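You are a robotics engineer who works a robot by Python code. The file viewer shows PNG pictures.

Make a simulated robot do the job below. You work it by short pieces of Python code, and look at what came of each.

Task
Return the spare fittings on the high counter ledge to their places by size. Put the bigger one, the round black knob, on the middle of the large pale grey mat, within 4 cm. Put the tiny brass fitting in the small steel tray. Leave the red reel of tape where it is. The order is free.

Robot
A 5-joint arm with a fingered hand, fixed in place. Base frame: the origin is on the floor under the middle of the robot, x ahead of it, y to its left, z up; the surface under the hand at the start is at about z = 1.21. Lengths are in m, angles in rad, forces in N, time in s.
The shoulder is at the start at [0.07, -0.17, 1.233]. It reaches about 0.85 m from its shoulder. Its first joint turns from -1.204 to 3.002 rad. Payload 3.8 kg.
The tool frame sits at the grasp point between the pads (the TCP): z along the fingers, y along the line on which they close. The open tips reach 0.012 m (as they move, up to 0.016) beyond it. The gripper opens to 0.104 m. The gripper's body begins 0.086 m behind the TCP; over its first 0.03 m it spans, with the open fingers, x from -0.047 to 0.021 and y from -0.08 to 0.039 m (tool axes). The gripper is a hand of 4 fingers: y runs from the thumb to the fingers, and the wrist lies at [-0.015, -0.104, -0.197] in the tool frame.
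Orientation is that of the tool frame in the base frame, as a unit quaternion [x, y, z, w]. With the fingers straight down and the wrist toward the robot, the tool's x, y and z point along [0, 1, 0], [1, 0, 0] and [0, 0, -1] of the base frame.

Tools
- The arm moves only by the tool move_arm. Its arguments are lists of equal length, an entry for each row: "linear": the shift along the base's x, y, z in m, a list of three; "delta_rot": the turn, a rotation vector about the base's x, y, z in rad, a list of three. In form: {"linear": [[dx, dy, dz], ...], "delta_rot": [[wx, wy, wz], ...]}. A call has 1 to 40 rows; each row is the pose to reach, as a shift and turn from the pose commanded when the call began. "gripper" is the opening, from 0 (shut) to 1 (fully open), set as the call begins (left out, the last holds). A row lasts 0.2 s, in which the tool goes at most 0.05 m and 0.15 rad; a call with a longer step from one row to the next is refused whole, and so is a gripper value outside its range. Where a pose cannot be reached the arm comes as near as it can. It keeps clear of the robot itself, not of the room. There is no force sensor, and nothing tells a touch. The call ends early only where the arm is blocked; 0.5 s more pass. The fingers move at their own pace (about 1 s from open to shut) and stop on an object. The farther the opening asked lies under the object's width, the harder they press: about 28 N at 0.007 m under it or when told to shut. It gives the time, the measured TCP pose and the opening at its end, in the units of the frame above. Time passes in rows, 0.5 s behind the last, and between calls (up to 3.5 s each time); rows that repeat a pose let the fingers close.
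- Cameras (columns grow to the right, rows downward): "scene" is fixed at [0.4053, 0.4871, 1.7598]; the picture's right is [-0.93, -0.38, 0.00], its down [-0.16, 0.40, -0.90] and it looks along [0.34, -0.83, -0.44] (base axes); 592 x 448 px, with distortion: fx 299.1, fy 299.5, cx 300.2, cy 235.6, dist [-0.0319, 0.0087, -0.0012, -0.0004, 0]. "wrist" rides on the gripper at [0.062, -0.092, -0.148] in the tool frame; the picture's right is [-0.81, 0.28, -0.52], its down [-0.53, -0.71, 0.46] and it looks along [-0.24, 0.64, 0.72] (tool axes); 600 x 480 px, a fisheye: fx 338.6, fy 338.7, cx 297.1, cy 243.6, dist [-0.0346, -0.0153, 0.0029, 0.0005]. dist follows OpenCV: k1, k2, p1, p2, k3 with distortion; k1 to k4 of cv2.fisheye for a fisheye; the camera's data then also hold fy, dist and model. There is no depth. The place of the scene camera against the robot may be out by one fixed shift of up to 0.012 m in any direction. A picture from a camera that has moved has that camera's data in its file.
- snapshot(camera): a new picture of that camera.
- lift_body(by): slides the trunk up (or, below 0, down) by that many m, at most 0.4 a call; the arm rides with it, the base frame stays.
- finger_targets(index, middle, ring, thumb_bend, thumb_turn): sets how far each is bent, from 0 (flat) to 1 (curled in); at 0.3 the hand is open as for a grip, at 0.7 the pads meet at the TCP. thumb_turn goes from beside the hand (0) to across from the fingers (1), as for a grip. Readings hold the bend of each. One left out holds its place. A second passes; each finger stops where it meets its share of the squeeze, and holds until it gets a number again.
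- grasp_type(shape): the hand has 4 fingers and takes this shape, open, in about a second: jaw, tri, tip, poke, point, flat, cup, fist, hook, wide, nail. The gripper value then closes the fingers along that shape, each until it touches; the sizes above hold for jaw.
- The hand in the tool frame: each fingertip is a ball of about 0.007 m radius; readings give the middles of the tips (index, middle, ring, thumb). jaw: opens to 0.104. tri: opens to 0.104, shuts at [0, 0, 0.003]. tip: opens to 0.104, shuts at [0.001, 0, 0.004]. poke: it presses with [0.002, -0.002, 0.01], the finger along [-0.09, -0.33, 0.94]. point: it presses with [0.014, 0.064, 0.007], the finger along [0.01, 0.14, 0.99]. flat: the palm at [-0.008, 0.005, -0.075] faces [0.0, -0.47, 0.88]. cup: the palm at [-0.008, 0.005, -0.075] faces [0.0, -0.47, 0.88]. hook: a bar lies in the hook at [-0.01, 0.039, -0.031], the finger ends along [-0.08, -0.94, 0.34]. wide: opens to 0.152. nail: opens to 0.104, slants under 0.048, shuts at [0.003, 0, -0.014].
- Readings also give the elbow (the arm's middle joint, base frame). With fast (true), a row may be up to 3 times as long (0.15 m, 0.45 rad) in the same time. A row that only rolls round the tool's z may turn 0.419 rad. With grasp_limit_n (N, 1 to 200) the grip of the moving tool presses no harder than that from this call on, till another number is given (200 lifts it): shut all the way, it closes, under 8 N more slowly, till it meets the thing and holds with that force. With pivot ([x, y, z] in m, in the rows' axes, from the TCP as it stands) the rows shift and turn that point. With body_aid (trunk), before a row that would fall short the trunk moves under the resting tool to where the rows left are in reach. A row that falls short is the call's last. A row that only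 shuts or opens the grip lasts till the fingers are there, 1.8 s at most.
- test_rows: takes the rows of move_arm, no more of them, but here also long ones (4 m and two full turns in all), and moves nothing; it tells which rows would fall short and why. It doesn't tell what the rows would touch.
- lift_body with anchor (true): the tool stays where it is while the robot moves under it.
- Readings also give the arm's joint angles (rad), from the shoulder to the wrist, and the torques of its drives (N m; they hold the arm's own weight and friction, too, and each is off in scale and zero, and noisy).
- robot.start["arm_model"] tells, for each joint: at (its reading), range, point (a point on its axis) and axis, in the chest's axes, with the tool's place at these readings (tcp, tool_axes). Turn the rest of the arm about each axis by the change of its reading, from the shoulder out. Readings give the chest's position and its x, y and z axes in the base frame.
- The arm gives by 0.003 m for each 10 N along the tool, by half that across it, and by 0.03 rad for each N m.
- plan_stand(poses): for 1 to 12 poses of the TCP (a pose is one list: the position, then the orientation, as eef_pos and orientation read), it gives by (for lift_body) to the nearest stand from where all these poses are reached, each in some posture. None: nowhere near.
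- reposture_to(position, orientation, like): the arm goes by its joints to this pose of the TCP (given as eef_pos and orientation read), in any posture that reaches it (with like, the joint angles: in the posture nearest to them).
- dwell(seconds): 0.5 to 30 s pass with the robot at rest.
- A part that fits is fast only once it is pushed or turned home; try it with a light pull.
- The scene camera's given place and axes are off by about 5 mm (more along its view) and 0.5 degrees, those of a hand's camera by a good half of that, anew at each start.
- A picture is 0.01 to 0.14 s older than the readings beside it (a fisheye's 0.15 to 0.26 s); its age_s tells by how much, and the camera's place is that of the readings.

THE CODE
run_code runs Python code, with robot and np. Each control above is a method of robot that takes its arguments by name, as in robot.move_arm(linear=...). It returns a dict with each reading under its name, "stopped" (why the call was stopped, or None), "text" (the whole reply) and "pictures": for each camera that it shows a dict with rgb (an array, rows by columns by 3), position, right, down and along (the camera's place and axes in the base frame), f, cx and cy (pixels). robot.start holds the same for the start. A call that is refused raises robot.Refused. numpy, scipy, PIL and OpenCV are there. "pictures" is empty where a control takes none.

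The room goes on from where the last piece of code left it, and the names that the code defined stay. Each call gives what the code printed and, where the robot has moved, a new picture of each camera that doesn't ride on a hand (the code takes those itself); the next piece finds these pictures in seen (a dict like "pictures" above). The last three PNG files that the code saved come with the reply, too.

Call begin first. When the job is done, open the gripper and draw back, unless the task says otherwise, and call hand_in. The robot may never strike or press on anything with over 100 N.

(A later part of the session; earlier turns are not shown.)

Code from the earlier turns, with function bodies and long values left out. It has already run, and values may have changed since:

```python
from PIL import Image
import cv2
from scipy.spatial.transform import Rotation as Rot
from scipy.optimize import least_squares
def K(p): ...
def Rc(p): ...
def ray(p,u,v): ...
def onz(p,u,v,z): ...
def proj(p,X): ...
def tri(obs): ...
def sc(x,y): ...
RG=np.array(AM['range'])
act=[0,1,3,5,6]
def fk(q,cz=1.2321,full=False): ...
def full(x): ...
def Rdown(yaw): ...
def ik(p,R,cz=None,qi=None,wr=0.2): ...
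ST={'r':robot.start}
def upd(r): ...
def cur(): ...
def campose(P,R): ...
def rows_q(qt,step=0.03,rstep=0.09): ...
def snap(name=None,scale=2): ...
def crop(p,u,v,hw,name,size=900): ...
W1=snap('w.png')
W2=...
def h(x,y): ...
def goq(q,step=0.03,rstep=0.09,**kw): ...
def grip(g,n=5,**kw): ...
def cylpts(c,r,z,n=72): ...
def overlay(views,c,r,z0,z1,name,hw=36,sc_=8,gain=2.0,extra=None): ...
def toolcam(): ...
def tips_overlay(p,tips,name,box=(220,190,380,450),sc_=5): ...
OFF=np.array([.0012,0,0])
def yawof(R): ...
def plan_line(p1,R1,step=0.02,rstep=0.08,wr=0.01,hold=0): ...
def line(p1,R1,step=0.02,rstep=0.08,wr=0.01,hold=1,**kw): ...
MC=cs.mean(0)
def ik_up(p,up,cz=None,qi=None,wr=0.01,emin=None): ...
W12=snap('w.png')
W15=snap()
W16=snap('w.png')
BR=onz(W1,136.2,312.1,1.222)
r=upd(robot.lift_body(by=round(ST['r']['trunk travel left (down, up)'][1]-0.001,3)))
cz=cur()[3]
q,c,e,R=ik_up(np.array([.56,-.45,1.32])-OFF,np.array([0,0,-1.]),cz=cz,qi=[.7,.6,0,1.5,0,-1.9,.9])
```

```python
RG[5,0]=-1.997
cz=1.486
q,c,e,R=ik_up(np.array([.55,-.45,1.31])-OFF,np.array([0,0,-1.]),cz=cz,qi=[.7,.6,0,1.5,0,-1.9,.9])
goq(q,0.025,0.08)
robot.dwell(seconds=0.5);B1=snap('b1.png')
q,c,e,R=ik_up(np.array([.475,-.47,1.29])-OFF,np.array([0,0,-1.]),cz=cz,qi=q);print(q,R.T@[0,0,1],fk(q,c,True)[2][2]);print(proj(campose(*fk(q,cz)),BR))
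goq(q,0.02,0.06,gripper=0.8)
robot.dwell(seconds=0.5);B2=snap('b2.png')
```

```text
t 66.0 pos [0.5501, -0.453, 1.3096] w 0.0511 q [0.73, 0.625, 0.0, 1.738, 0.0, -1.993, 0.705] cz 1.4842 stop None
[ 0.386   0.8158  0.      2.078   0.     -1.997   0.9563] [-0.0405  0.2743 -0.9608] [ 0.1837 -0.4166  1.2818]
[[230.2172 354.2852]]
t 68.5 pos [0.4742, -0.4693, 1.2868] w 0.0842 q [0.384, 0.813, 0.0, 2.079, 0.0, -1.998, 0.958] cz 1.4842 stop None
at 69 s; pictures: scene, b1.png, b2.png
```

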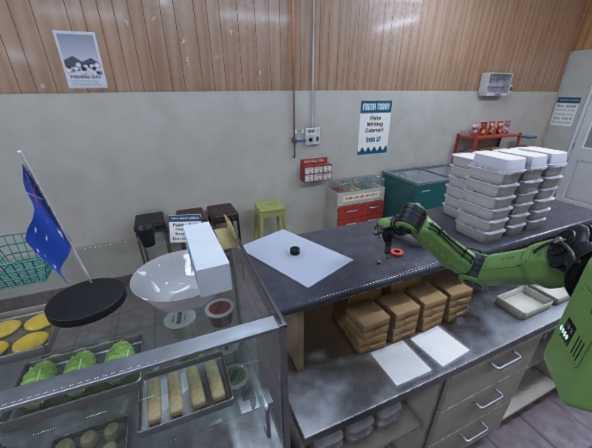

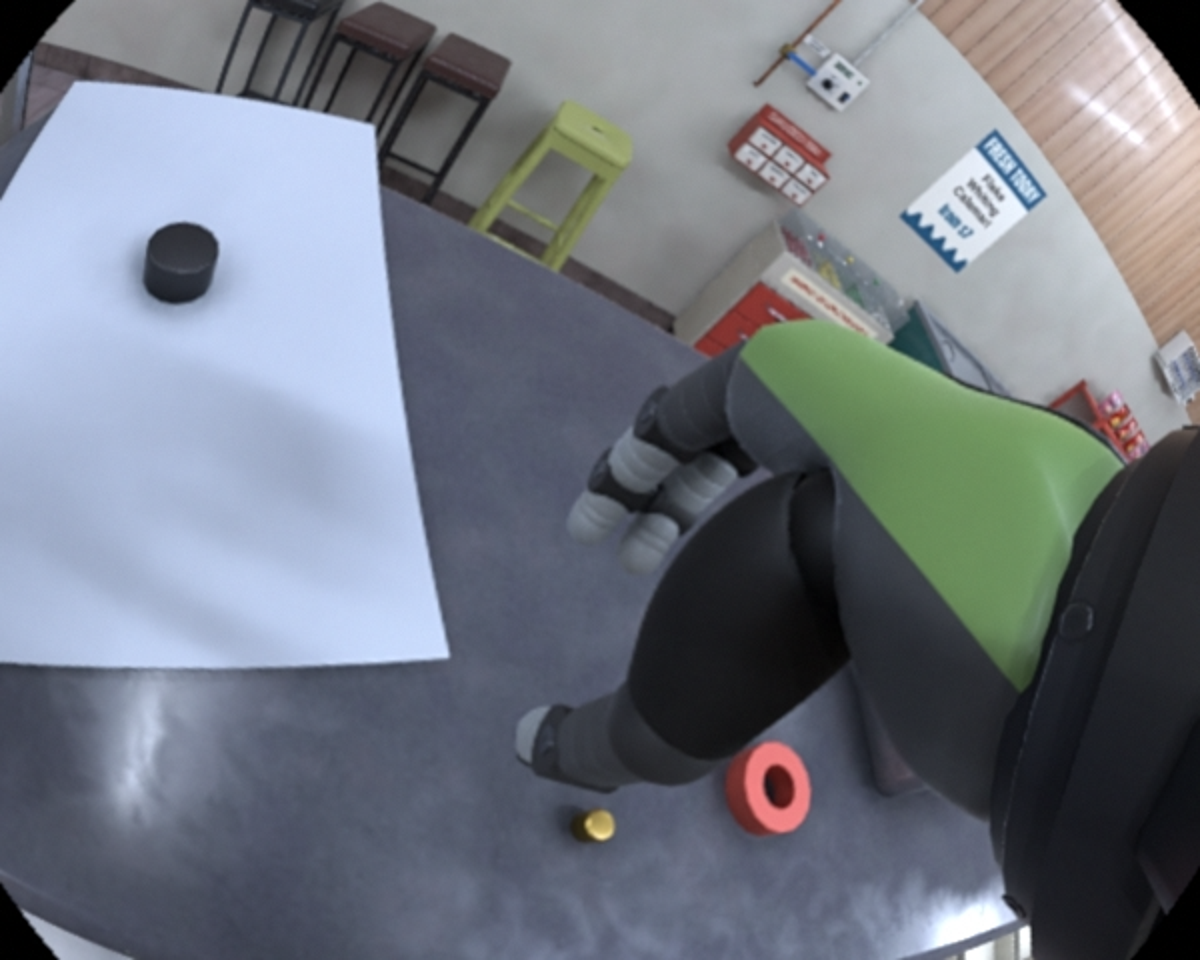

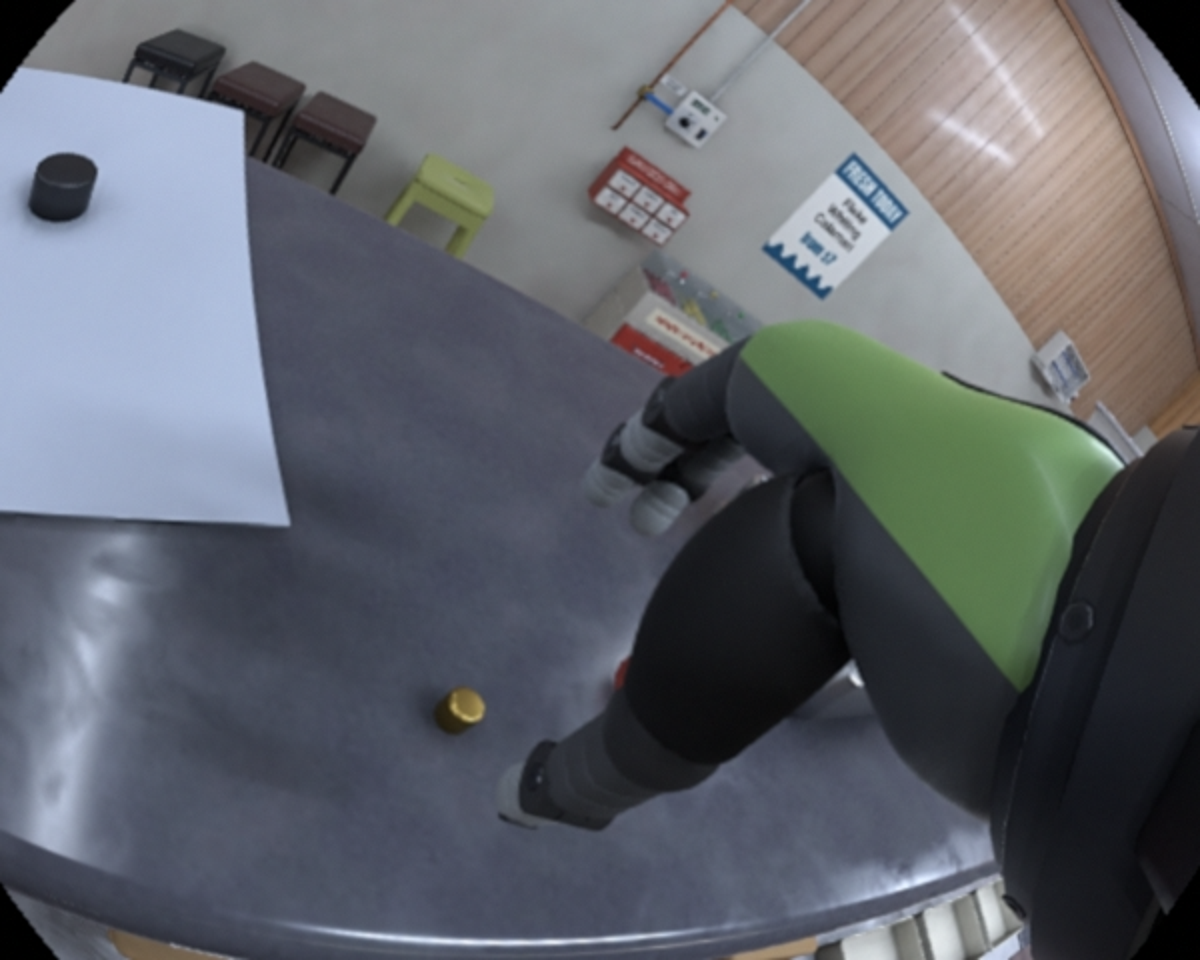

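```python
X,res=tri([(W1,136.2,312.1),(B1,*h(600,825)),(B2,*h(467,705))]);print(X,res)
overlay([W1,B1,B2],X,0.0065,1.212,X[2],'o.png',hw=20,sc_=14,gain=1.3)
print('m2',tri([(W1,*h(268,457)),(B1,*h(449,658)),(B2,*h(290,526))]))
print('m1',tri([(W1,*h(543,17)),(B1,*h(374,125)),(B2,*h(243,111)),(W2,*h(76,136))]))
print('m4',tri([(B1,*h(76,82)),(W16,*h(355,355)),(W12,*h(392,237))]))
print('knob',tri([(B1,*h(183,247)),(W16,*h(492,735)),(B2,*h(66,170))]))
for uv in [(300,935),(500,945),(800,915)]: print(onz(B2,*h(*uv),1.21))
```

```text
[ 0.477  -0.4681  1.2221] [array([-0.1634, -0.0284]), array([ 0.0239, -0.5647]), array([0.223 , 0.5804])]
m2 (array([ 0.5662, -0.4621,  1.2108]), [array([-0.2105, -0.1251]), array([ 0.0959, -0.5688]), array([0.2189, 0.6813])])
m1 (array([ 0.9171, -0.6114,  1.2121]), [array([-1.3266,  0.869 ]), array([-0.0885, -0.1278]), array([ 0.1852, -0.4001]), array([ 1.0863, -0.8679])])
m4 (array([ 1.0057, -0.3918,  1.2147]), [array([ 0.8473, -0.7192]), array([-0.4953,  0.0334]), array([-0.8361,  0.595 ])])
knob (array([ 0.7805, -0.4266,  1.2349]), [array([0.4536, 0.5829]), array([-1.7928, -0.1938]), array([ 0.8354, -0.7777])])
[ 0.4554 -0.373   1.21  ]
[ 0.4113 -0.4197  1.21  ]
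[ 0.2998 -0.5314  1.21  ]
at 69 s; pictures: o.png
```

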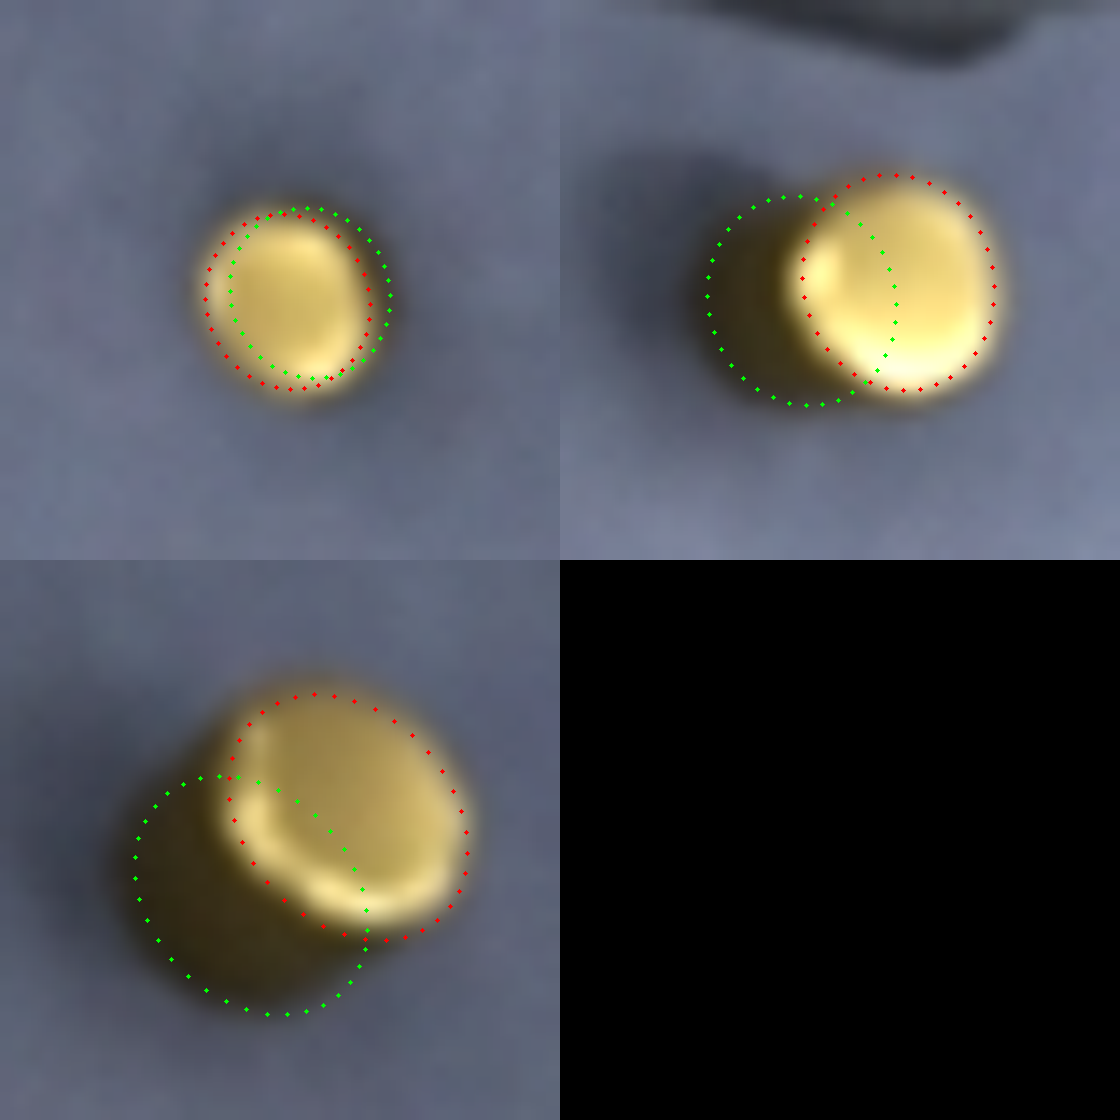

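```python
BR=X.copy()
tiles=[]
for shp in ('tip','nail'):
    r=robot.grasp_type(shape=shp);ST['r']=r;print(shp,r['width'],r['fingertips'])
    for g in (0.25,0.13):
        r=grip(g,6,grasp_limit_n=20);robot.dwell(seconds=0.5);p=snap()
        tiles.append(tips_overlay(p,r['fingertips'],None,box=(230,230,370,400),sc_=4))
Image.fromarray(np.vstack([np.hstack(tiles[:2]),np.hstack(tiles[2:])])).save('o.png')
for ux in (-0.35,-0.3,-0.25,-0.2,-0.1,0):
    q,c,e,R=ik_up(np.array([BR[0],BR[1],1.221])-OFF,np.array([ux,0,-np.sqrt(1-ux*ux)]),cz=1.486,qi=[.5,.67,0,1.7,0,-1.9,1.1]);print(ux,q,round(e,4),R.T@[0,0,1],yawof(R).round(1),fk(q,c,True)[2][2])
```

```text
tip 0.0969 [[0.0002, 0.0586, 0.0019], [-0.0083, -0.0034, -0.0451], [-0.0246, -0.0067, -0.0559], [0.0005, -0.0595, 0.0023]]
g 0.25 w 0.0243 [[-0.0007, 0.0205, 0.0036], [-0.0089, -0.0039, -0.0465], [-0.0245, -0.008, -0.0547], [0.0001, -0.0216, 0.0029]] [0.6, 0.93, 0.95, 0.61, 1.0] [0.4745, -0.4693, 1.2867] None
g 0.13 w 0.013 [[0.0001, 0.0135, 0.0034], [-0.0089, -0.0039, -0.0465], [-0.0245, -0.008, -0.0547], [-0.0003, -0.014, 0.0028]] [0.64, 0.93, 0.95, 0.65, 1.0] [0.4745, -0.4693, 1.2867] None
nail 0.1026 [[0.0009, 0.0575, 0.0027], [-0.0089, -0.0039, -0.0465], [-0.0245, -0.008, -0.0547], [0.001, -0.0581, 0.0023]]
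g 0.25 w 0.0257 [[0.0031, 0.0201, -0.0138], [-0.0089, -0.0039, -0.0465], [-0.0245, -0.008, -0.0547], [0.0022, -0.0204, -0.0149]] [0.71, 0.93, 0.95, 0.5, 1.0] [0.4745, -0.4693, 1.2867] None
g 0.13 w 0.0141 [[0.0033, 0.0142, -0.0147], [-0.0089, -0.0039, -0.0465], [-0.0245, -0.008, -0.0547], [0.003, -0.0144, -0.0156]] [0.73, 0.93, 0.95, 0.5, 1.0] [0.4745, -0.4693, 1.2867] None
-0.35 [ 0.4294  0.6883  0.      1.8458  0.     -1.9693  0.5004] 0.0 [-0.35    0.     -0.9367] -46.9 [ 0.2048 -0.385   1.2601]
-0.3 [ 0.4436  0.688   0.      1.8287  0.     -1.997   0.5979] 0.0 [-0.3017  0.0028 -0.9534] -52.6 [ 0.208 -0.385  1.262]
-0.25 [ 0.4328  0.6943  0.      1.8408  0.     -1.997   0.6727] 0.0 [-0.2639  0.0261 -0.9642] -55.6 [ 0.205  -0.3866  1.2617]
-0.2 [ 0.4211  0.7008  0.      1.8536  0.     -1.997   0.7511] 0.0 [-0.2221  0.0481 -0.9738] -58.8 [ 0.2018 -0.3883  1.2614]
-0.1 [ 0.3953  0.7139  0.      1.8809  0.     -1.997   0.9194] 0.0 [-0.1266  0.0861 -0.9882] -65.7 [ 0.1949 -0.3917  1.2607]
0 [ 0.367   0.7266  0.      1.9093  0.     -1.997   1.1003] 0.0 [-0.017   0.1117 -0.9936] -73.2 [ 0.1874 -0.395   1.2599]
at 82 s; pictures: scene, o.png
```

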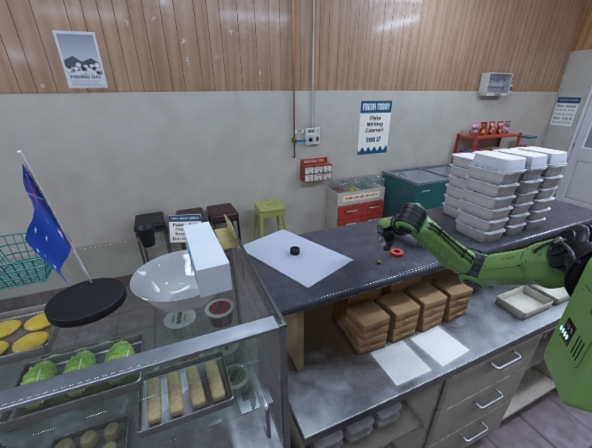

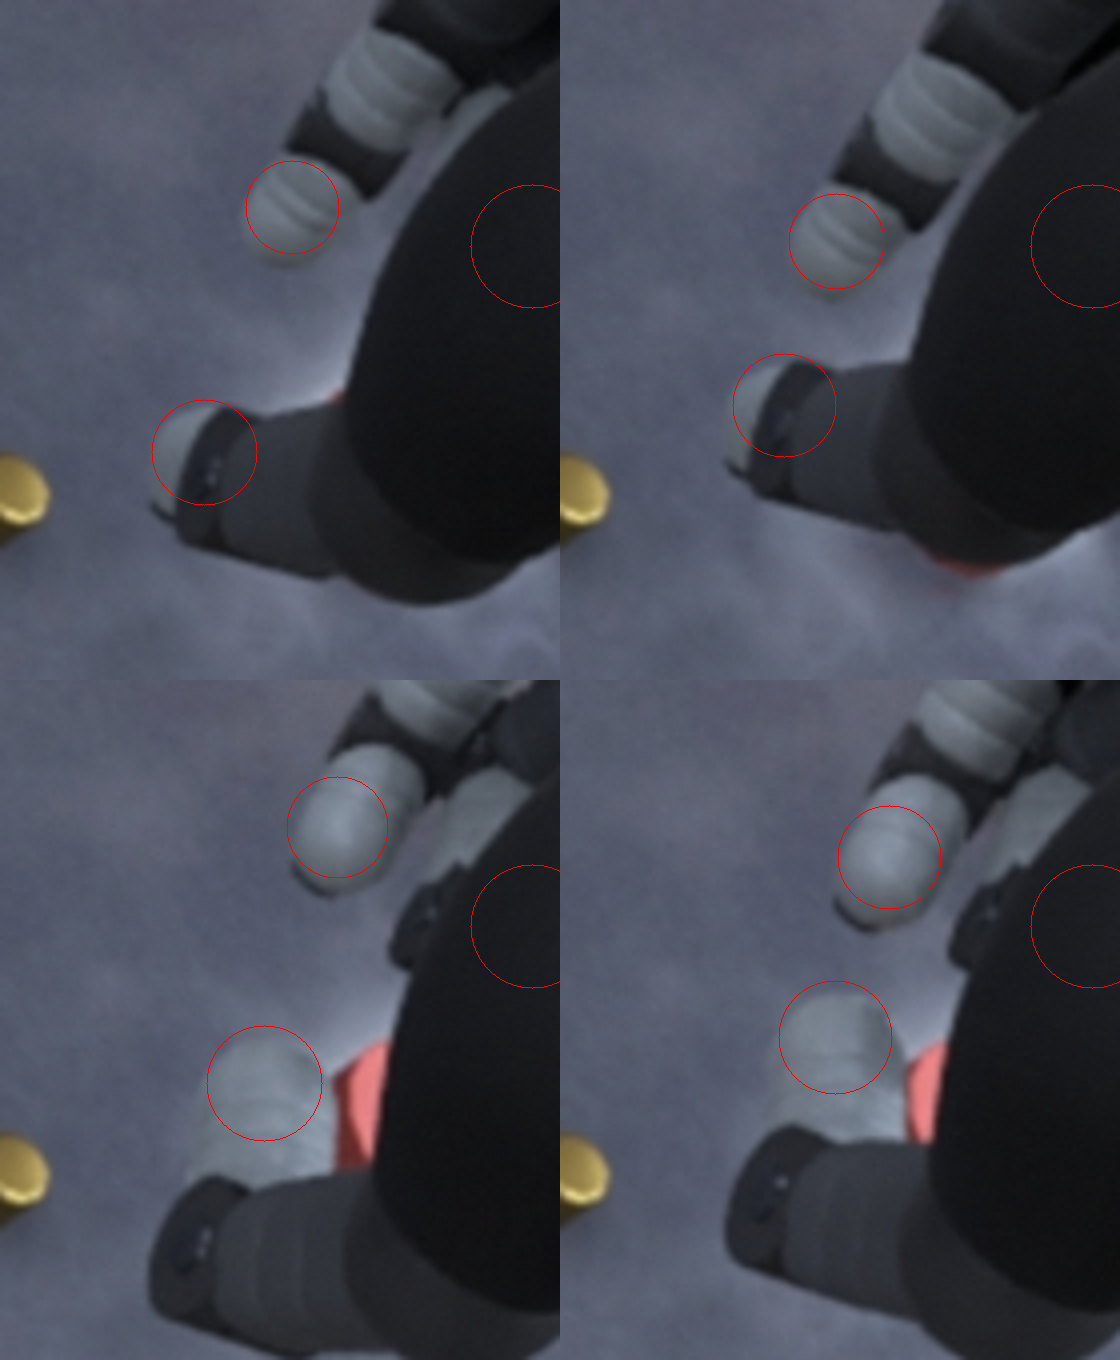

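```python
MID=np.array([0.0028,0,-0.0145])
def ik_pt(p,up,cz,qi,pt=MID,wr=0.01):
    def f(x):
        P,RR=fk(full(x),cz)
        return np.r_[P+OFF+RR@pt-p,wr*(RR.T@[0,0,1]-up)]
    lo=RG[act,0];hi=RG[act,1]
    r=least_squares(f,np.clip(np.array(qi)[act],lo+1e-3,hi-1e-3),bounds=(lo,hi))
    q=full(r.x);P,R=fk(q,cz);return q,P+OFF,R,np.linalg.norm(r.fun[:3])
def upv(ux,uy): return np.array([ux,uy,-np.sqrt(1-ux*ux-uy*uy)])
def mid_now():
    P,R,_,_=cur();T=np.array(ST['r']['fingertips']);return P+R@MID,P+R@T[0],P+R@T[3]
def line_pt(p1,up,step=0.008,hold=1,cz=None,go=True,**kw):
    P,R,q,c=cur();cz=c if cz is None else cz
    m0=P+R@MID;u0=R.T@[0,0,1];p1=np.array(p1,float)
    q1,P1,R1,e=ik_pt(p1,up,cz,q);u1=R1.T@[0,0,1]
    n=int(max(1,np.ceil(np.linalg.norm(p1-m0)/step),np.ceil(Rot.from_matrix(R1@R.T).magnitude()/0.06)))
    lin=[];rot=[]
    for i in range(1,n+1):
        a=i/n;q,Pi,Ri,e=ik_pt(m0+(p1-m0)*a,u0+(u1-u0)*a,cz,q)
        lin.append((Pi-P).tolist());rot.append(Rot.from_matrix(Ri@R.T).as_rotvec().tolist())
    lin+=[lin[-1]]*hold;rot+=[rot[-1]]*hold
    print('plan',n,q,round(e,4),u1,yawof(Ri).round(1))
    t=robot.test_rows(linear=lin,delta_rot=rot)['text']
    if not t.startswith('every'): print(t);return None
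    if not go: return None
    r=upd(robot.move_arm(linear=lin,delta_rot=rot,**kw))
    print('  mid,index,thumb',*mid_now(),'up',cur()[1].T@[0,0,1],'tq',r['joint torques']);return r
for ux in (-0.2,-0.15,-0.1,-0.05,0):
    q,P,R,e=ik_pt(np.array([BR[0],BR[1],1.219]),upv(ux,0),1.486,cur()[2]);print(ux,q,R.T@[0,0,1],yawof(R).round(1),fk(q,1.486,True)[2][2])
grip(0.27,5)
line_pt([BR[0],BR[1],1.241],upv(-0.1,0),step=0.01,cz=1.486)
robot.dwell(seconds=0.5);B3=snap('w.png')
overlay([B3],BR,0.007,1.2105,1.222,'o.png',hw=60,sc_=6,gain=1.3)
```

```text
-0.2 [ 0.4018  0.6981  0.      1.8226  0.     -1.997   0.8188] [-0.2122  0.0298 -0.9768] -62.7 [ 0.1977 -0.3876  1.2583]
-0.15 [ 0.3907  0.7026  0.      1.8345  0.     -1.997   0.9008] [-0.166   0.0477 -0.985 ] -66.1 [ 0.1948 -0.3888  1.2578]
-0.1 [ 0.3792  0.7069  0.      1.8465  0.     -1.997   0.986 ] [-0.1162  0.0629 -0.9912] -69.6 [ 0.1918 -0.3899  1.2573]
-0.05 [ 0.3675  0.711   0.      1.8585  0.     -1.997   1.0737] [-0.0634  0.0746 -0.9952] -73.3 [ 0.1888 -0.3909  1.2567]
0 [ 0.3558  0.7146  0.      1.8703  0.     -1.997   1.1632] [-0.0084  0.0824 -0.9966] -77.0 [ 0.1858 -0.3919  1.2561]
g 0.27 w 0.0293 [[0.0021, 0.0222, -0.0136], [-0.0089, -0.0039, -0.0465], [-0.0245, -0.008, -0.0547], [0.0022, -0.0214, -0.0149]] [0.71, 0.93, 0.95, 0.5, 1.0] [0.4745, -0.4693, 1.2867] None
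plan 6 [ 0.3819  0.7334  0.      1.9074  0.     -1.9969  0.9223] 0.0 [-0.1285  0.1112 -0.9855] -65.3
t 85.1 pos [0.4746, -0.4723, 1.2269] w 0.0293 q [0.391, 0.733, 0.0, 1.904, 0.0, -2.002, 0.916] cz 1.4842 stop None
  mid,index,thumb [ 0.4782 -0.4689  1.2408] [ 0.4867 -0.4894  1.2425] [ 0.4688 -0.4498  1.2389] up [-0.1278  0.1112 -0.9855] tq [10.14, 10.26, 0.8, 3.43, 0.12, 0.25, -0.07]
at 86 s; pictures: scene, w.png, o.png
```

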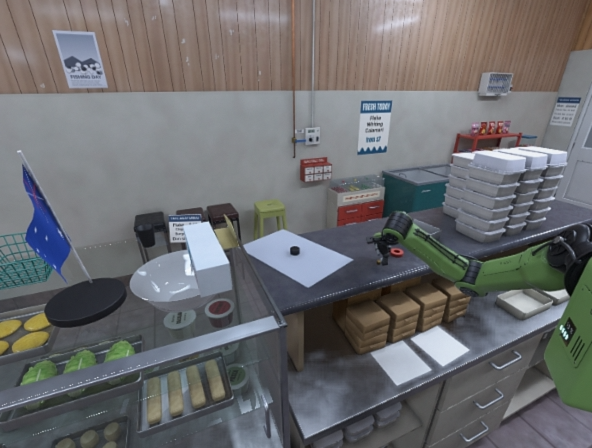

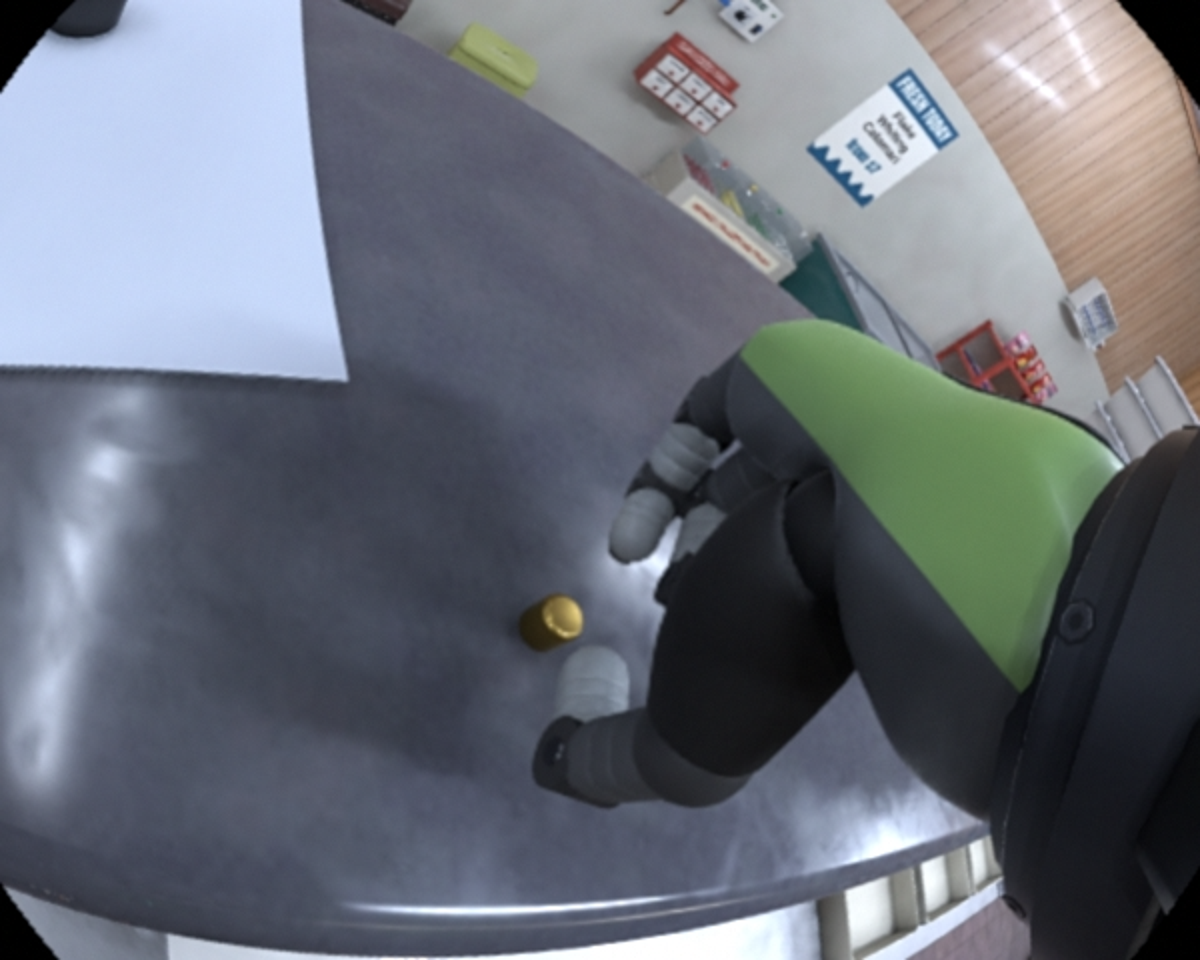

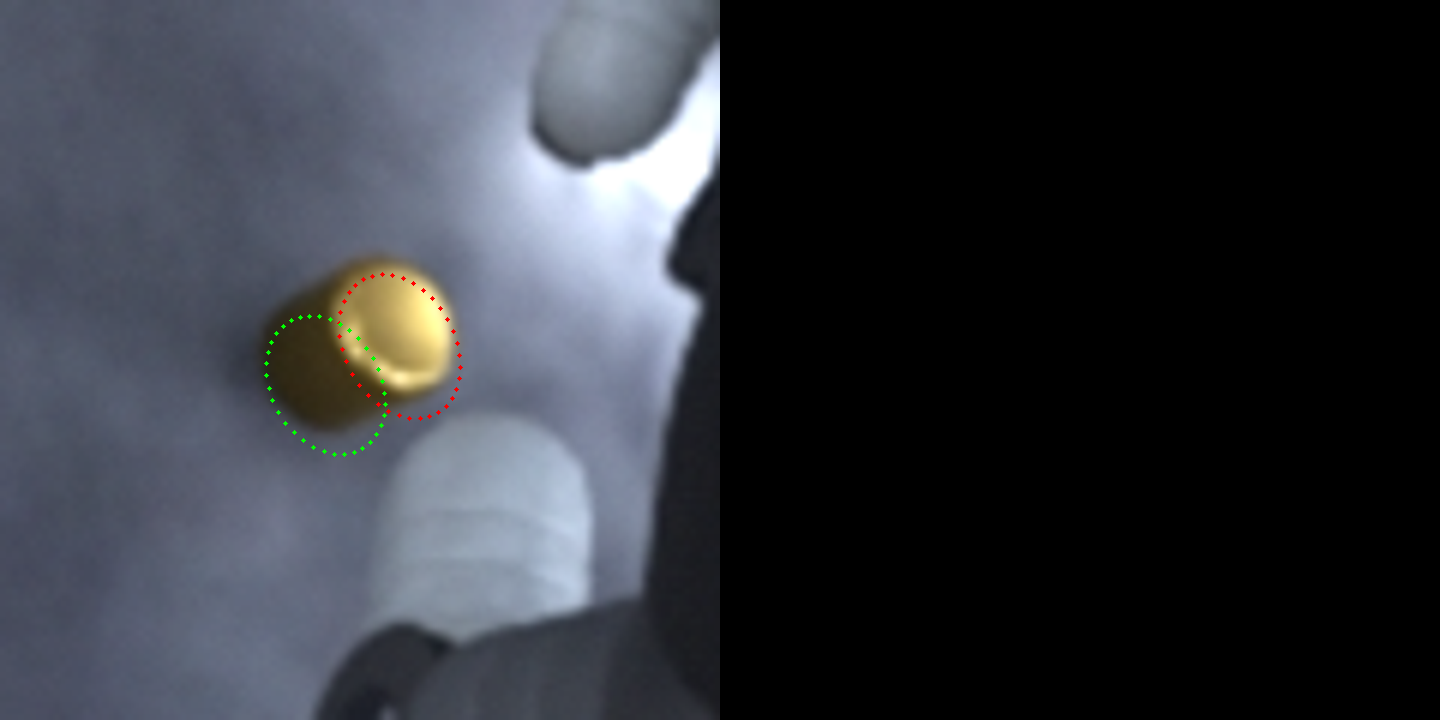

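```python
def ov2px(p,c,z0,z1,hw,sc_,x,y):
    u,v=proj(p,[c[0],c[1],(z0+z1)/2])[0];return int(u)-hw+x/sc_-.5,int(v)-hw+y/sc_-.5
uv=ov2px(B3,BR,1.2105,1.222,60,6,392,326)
BR2=onz(B3,*uv,1.222);print(BR2,tri([(W1,136.2,312.1),(B1,*h(600,825)),(B2,*h(467,705)),(B3,*uv)]))
line_pt([BR2[0],BR2[1],1.224],upv(-0.14,0),step=0.005,cz=1.486)
robot.dwell(seconds=0.5);B4=snap()
overlay([B4],BR2,0.007,1.2105,1.222,'o.png',hw=70,sc_=6,gain=1.3)
```

```text
[ 0.4789 -0.4687  1.222 ] (array([ 0.4775, -0.4681,  1.2223]), [array([-0.1624, -0.5224]), array([-0.2071, -1.1074]), array([-0.1369, -0.1361]), array([1.3372, 2.3911])])
plan 4 [ 0.3983  0.7058  0.      1.8389  0.     -1.997   0.9004] 0.0 [-0.1579  0.0557 -0.9859] -66.0
t 86.7 pos [0.4741, -0.4727, 1.2096] w 0.0293 q [0.4, 0.707, 0.0, 1.845, 0.0, -2.002, 0.895] cz 1.4841 stop None
  mid,index,thumb [ 0.4784 -0.4699  1.2234] [ 0.4868 -0.4905  1.2239] [ 0.4691 -0.4506  1.2227] up [-0.1585  0.056  -0.9858] tq [10.7, 9.17, 0.81, 3.61, 0.18, 0.19, -0.04]
at 87 s; pictures: scene, o.png
```

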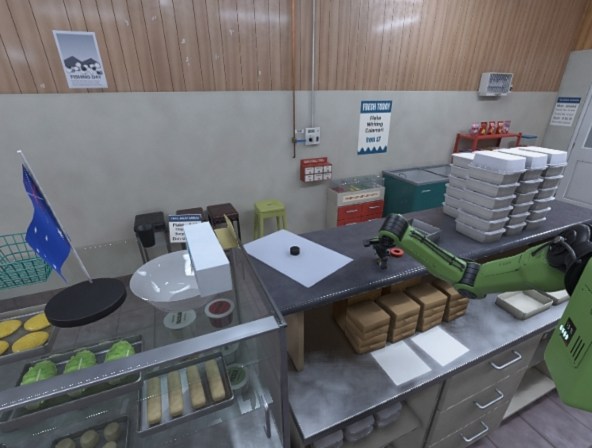

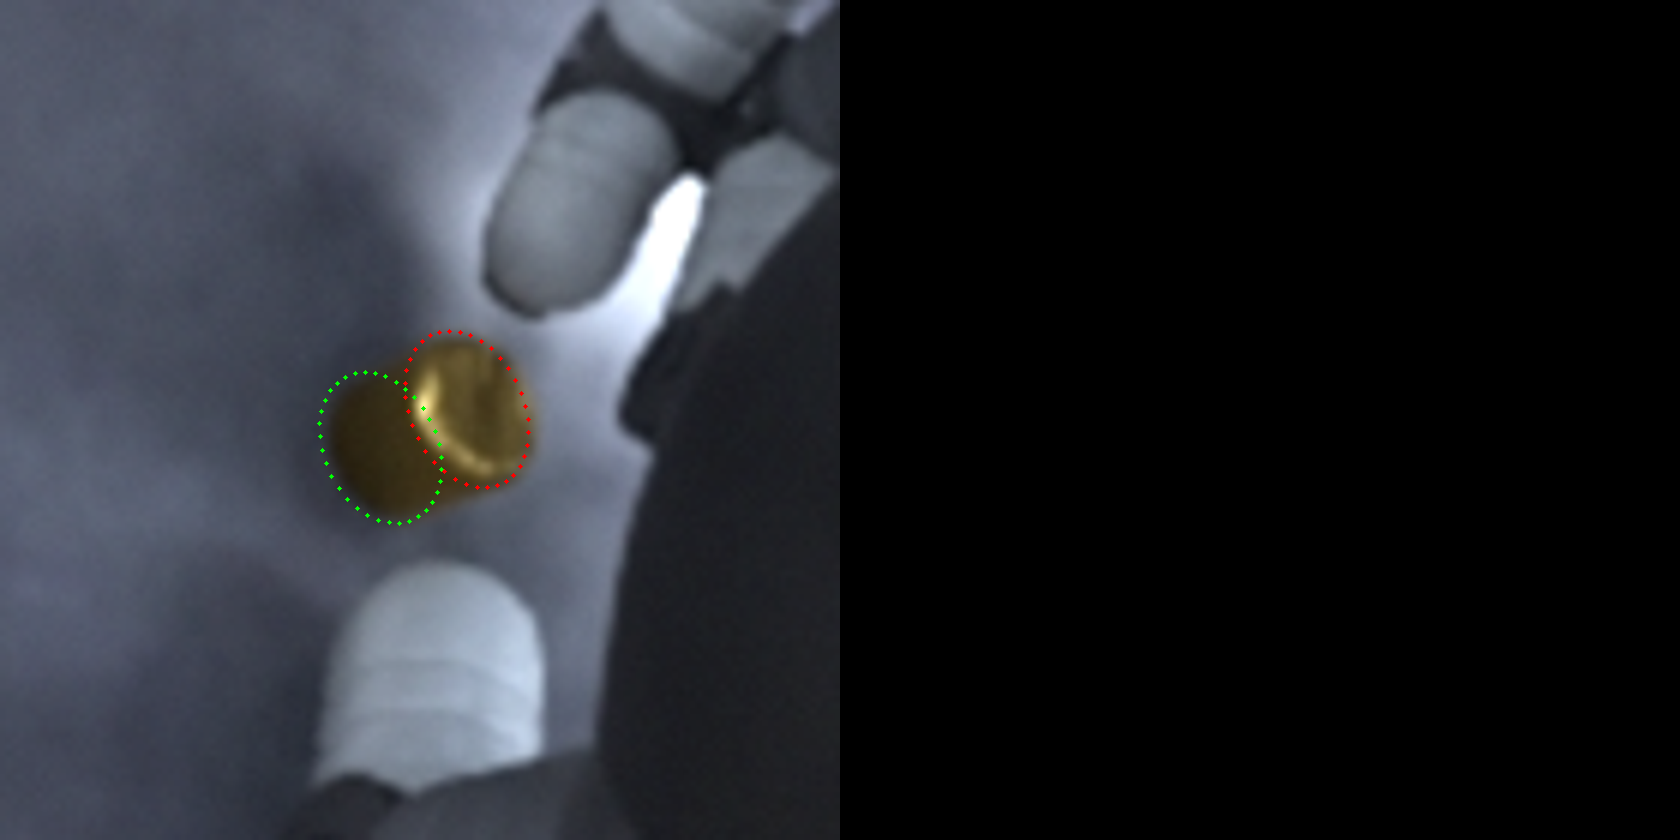

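```python
def tq(n=6):
    return np.mean([robot.dwell(seconds=0.5)['joint torques'] for _ in range(n)],0)[act]
r=upd(robot.move_arm(linear=[[0,0.001,-0.001]]*2,delta_rot=[[0,0,0]]*2));print(tq(),mid_now()[0])
ps=[snap()]
for d in (0.002,0.001,0.001):
    r=upd(robot.lift_body(by=-d));t=tq();print(t,mid_now()[0],r['fingertips'][0],r['fingertips'][3]);ps.append(snap())
Image.fromarray(np.vstack([np.hstack([np.array(Image.fromarray(p['rgb']).crop((240,230,360,410)).resize((480,720),Image.BICUBIC)) for p in ps[i:i+2]]) for i in (0,2)])).save('o.png')
```

```text
t 87.8 pos [0.475, -0.4706, 1.2103] w 0.0293 q [0.398, 0.707, 0.0, 1.847, 0.0, -2.002, 0.897] cz 1.4841 stop None
[10.745   9.66    3.7     0.165  -0.0267] [ 0.4793 -0.4678  1.2241]
t 91.4 pos [0.475, -0.471, 1.2081] w 0.0293 q [0.394, 0.705, 0.0, 1.845, 0.0, -1.997, 0.899] cz 1.4842 stop None
[10.4967  9.65    3.7417  0.1367 -0.0517] [ 0.4793 -0.4682  1.222 ] [0.0021, 0.0222, -0.0136] [0.0022, -0.0214, -0.0149]
t 95.0 pos [0.4744, -0.4708, 1.2066] w 0.0293 q [0.393, 0.705, 0.0, 1.843, 0.0, -1.993, 0.901] cz 1.4841 stop None
[10.6583  9.5667  3.71    0.1217 -0.045 ] [ 0.4787 -0.468   1.2204] [0.0021, 0.0222, -0.0136] [0.0022, -0.0214, -0.0149]
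t 98.6 pos [0.4733, -0.4707, 1.2055] w 0.0293 q [0.387, 0.705, 0.0, 1.845, 0.0, -1.993, 0.904] cz 1.4841 stop None
[10.6667  9.6117  3.78    0.1333 -0.0283] [ 0.4776 -0.4679  1.2194] [0.0021, 0.0222, -0.0136] [0.0022, -0.0214, -0.0149]
at 102 s; pictures: scene, o.png
```

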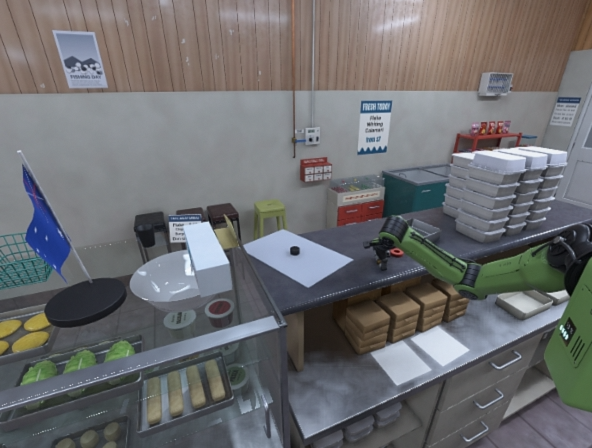

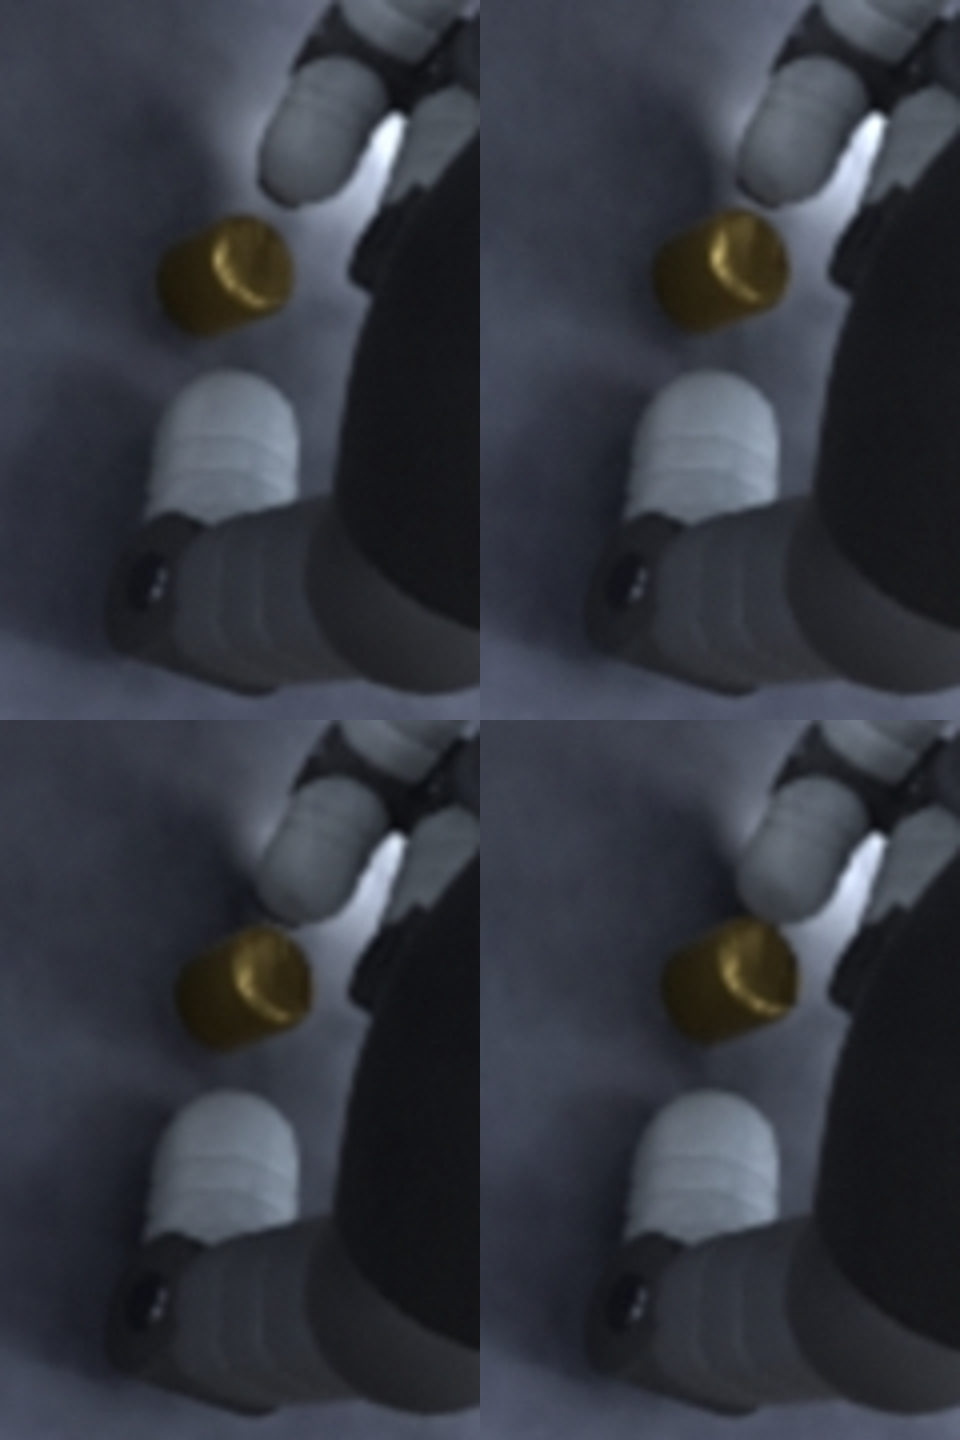

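```python
ps=[]
for d in (0.001,0.001):
    r=upd(robot.lift_body(by=-d));t=tq(4);print(t,mid_now()[0],r['fingertips'][0],r['fingertips'][3]);ps.append(snap())
    if t[3]<0.03: break
overlay(ps,BR2,0.0068,1.2105,1.222,'o.png',hw=70,sc_=5,gain=1.6)
```

```text
t 102.2 pos [0.4733, -0.4706, 1.2055] w 0.0293 q [0.387, 0.705, 0.0, 1.845, 0.0, -1.993, 0.902] cz 1.4841 stop None
[10.5125  9.6425  3.835   0.1475 -0.025 ] [ 0.4776 -0.4678  1.2194] [0.0021, 0.0222, -0.0136] [0.0022, -0.0214, -0.0149]
t 105.0 pos [0.4739, -0.4705, 1.2045] w 0.0293 q [0.394, 0.705, 0.0, 1.845, 0.0, -1.998, 0.899] cz 1.48 stop None
[10.0675  8.0425  3.1175  0.1475 -0.0125] [ 0.4782 -0.4677  1.2183] [0.0021, 0.0222, -0.0136] [0.0019, -0.0212, -0.0154]
at 107 s; pictures: scene, o.png
```

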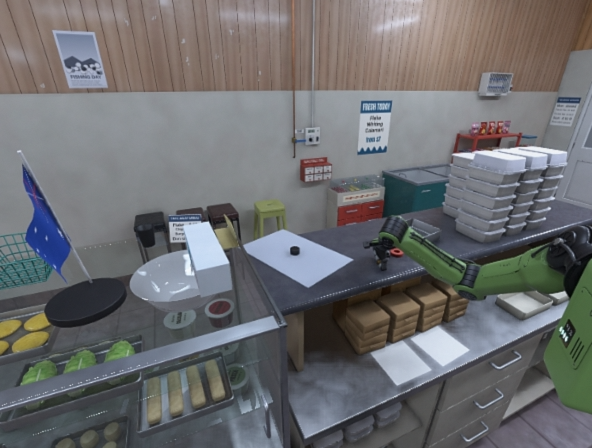

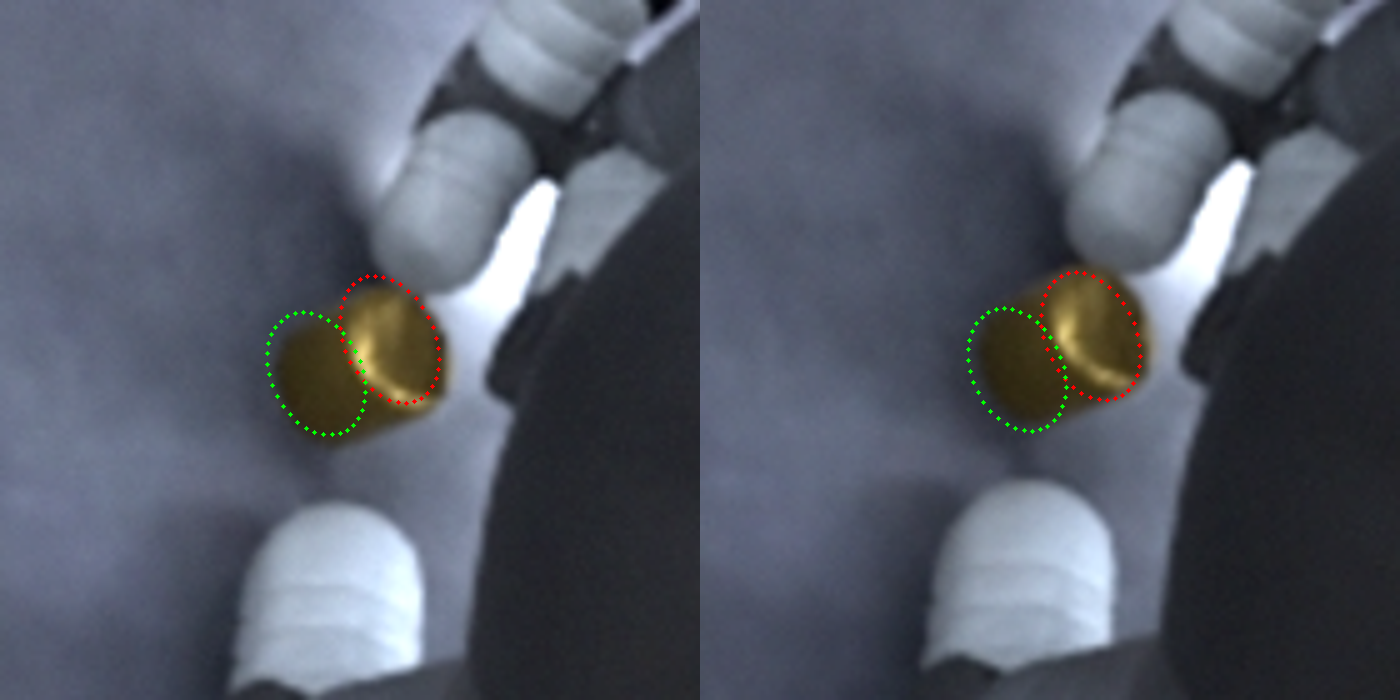

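```python
p=ps[-1];P,R,_,_=cur()
uvt=ov2px(p,BR2,1.2105,1.222,70,5,398,332)
for z in (1.221,1.222,1.223):
    X=onz(p,*uvt,z);X[2]=z-0.004;print(z,X,R.T@(X-P))
t=tips_overlay(p,[ST['r']['fingertips'][0],ST['r']['fingertips'][3]],None,box=(240,230,360,400),sc_=7)
cp=campose(np.zeros(3),np.eye(3))
for y in np.linspace(-.021,.021,15):
    (a,b),=proj(cp,[0.0028,y,-0.0148]);cv2.circle(t,(int((a-240+.5)*7),int((b-230+.5)*7)),3,(0,255,0),-1)
Image.fromarray(np.clip(t*1.5,0,255).astype(np.uint8)).save('o.png')
print(R.T@(p['position']-P), cp['position'])
```

```text
1.221 [ 0.4785 -0.4709  1.217 ] [ 0.0021  0.0029 -0.0128]
1.222 [ 0.4788 -0.4698  1.218 ] [ 0.0026  0.0021 -0.014 ]
1.223 [ 0.4791 -0.4687  1.219 ] [ 0.0031  0.0013 -0.0151]
[ 0.0619 -0.0917 -0.1493] [ 0.062 -0.092 -0.148]
at 107 s; pictures: o.png
```

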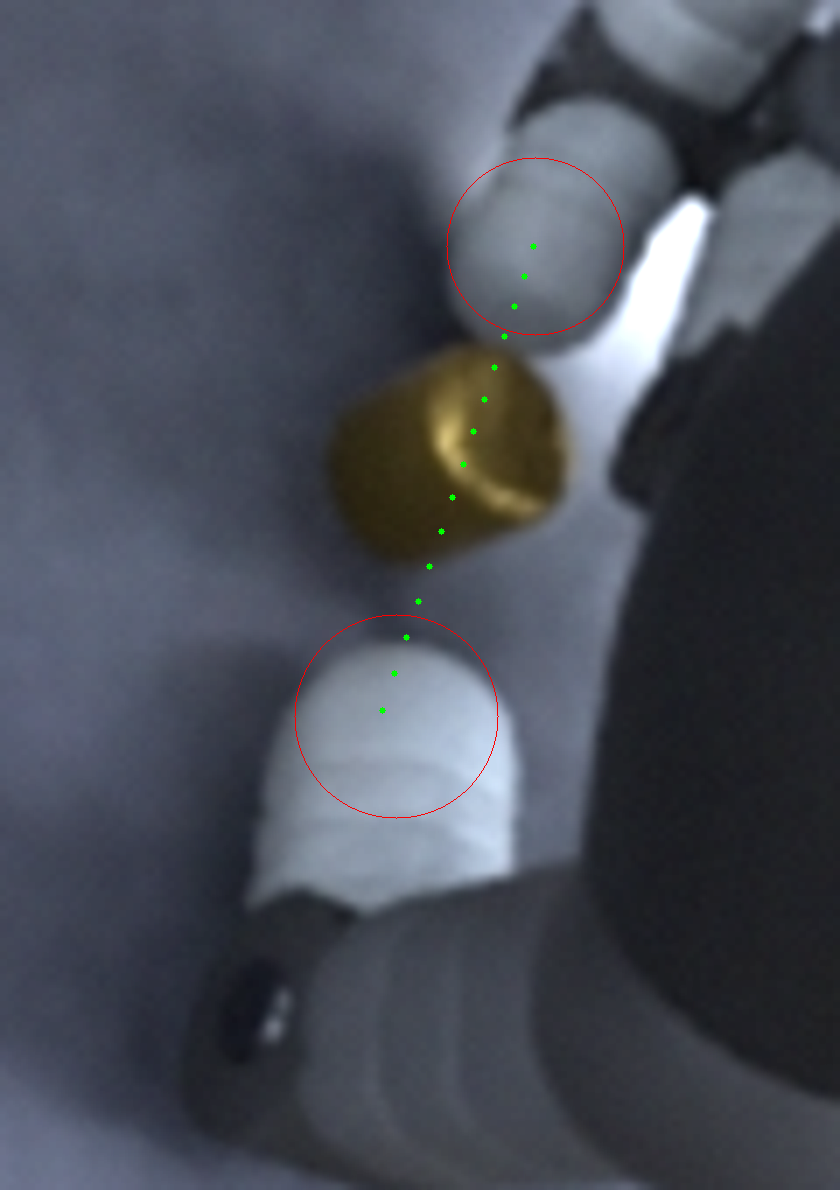

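```python
r=grip(0.0,8,grasp_limit_n=5);print(r['joint torques'])
robot.dwell(seconds=0.5);p=snap()
t=tips_overlay(p,[],None,box=(240,230,360,400),sc_=6)
Image.fromarray(np.clip(t*1.5,0,255).astype(np.uint8)).save('o.png')
```

```text
g 0.0 w 0.0084 [[0.0037, 0.0101, -0.014], [-0.0087, -0.003, -0.0567], [-0.0253, -0.005, -0.0634], [0.0031, -0.0141, -0.0141]] [0.74, 0.99, 1.0, 0.5, 1.0] [0.4732, -0.4701, 1.2033] None
[9.86, 9.21, 0.83, 3.42, 0.17, 0.08, -0.02]
at 110 s; pictures: scene, o.png
```

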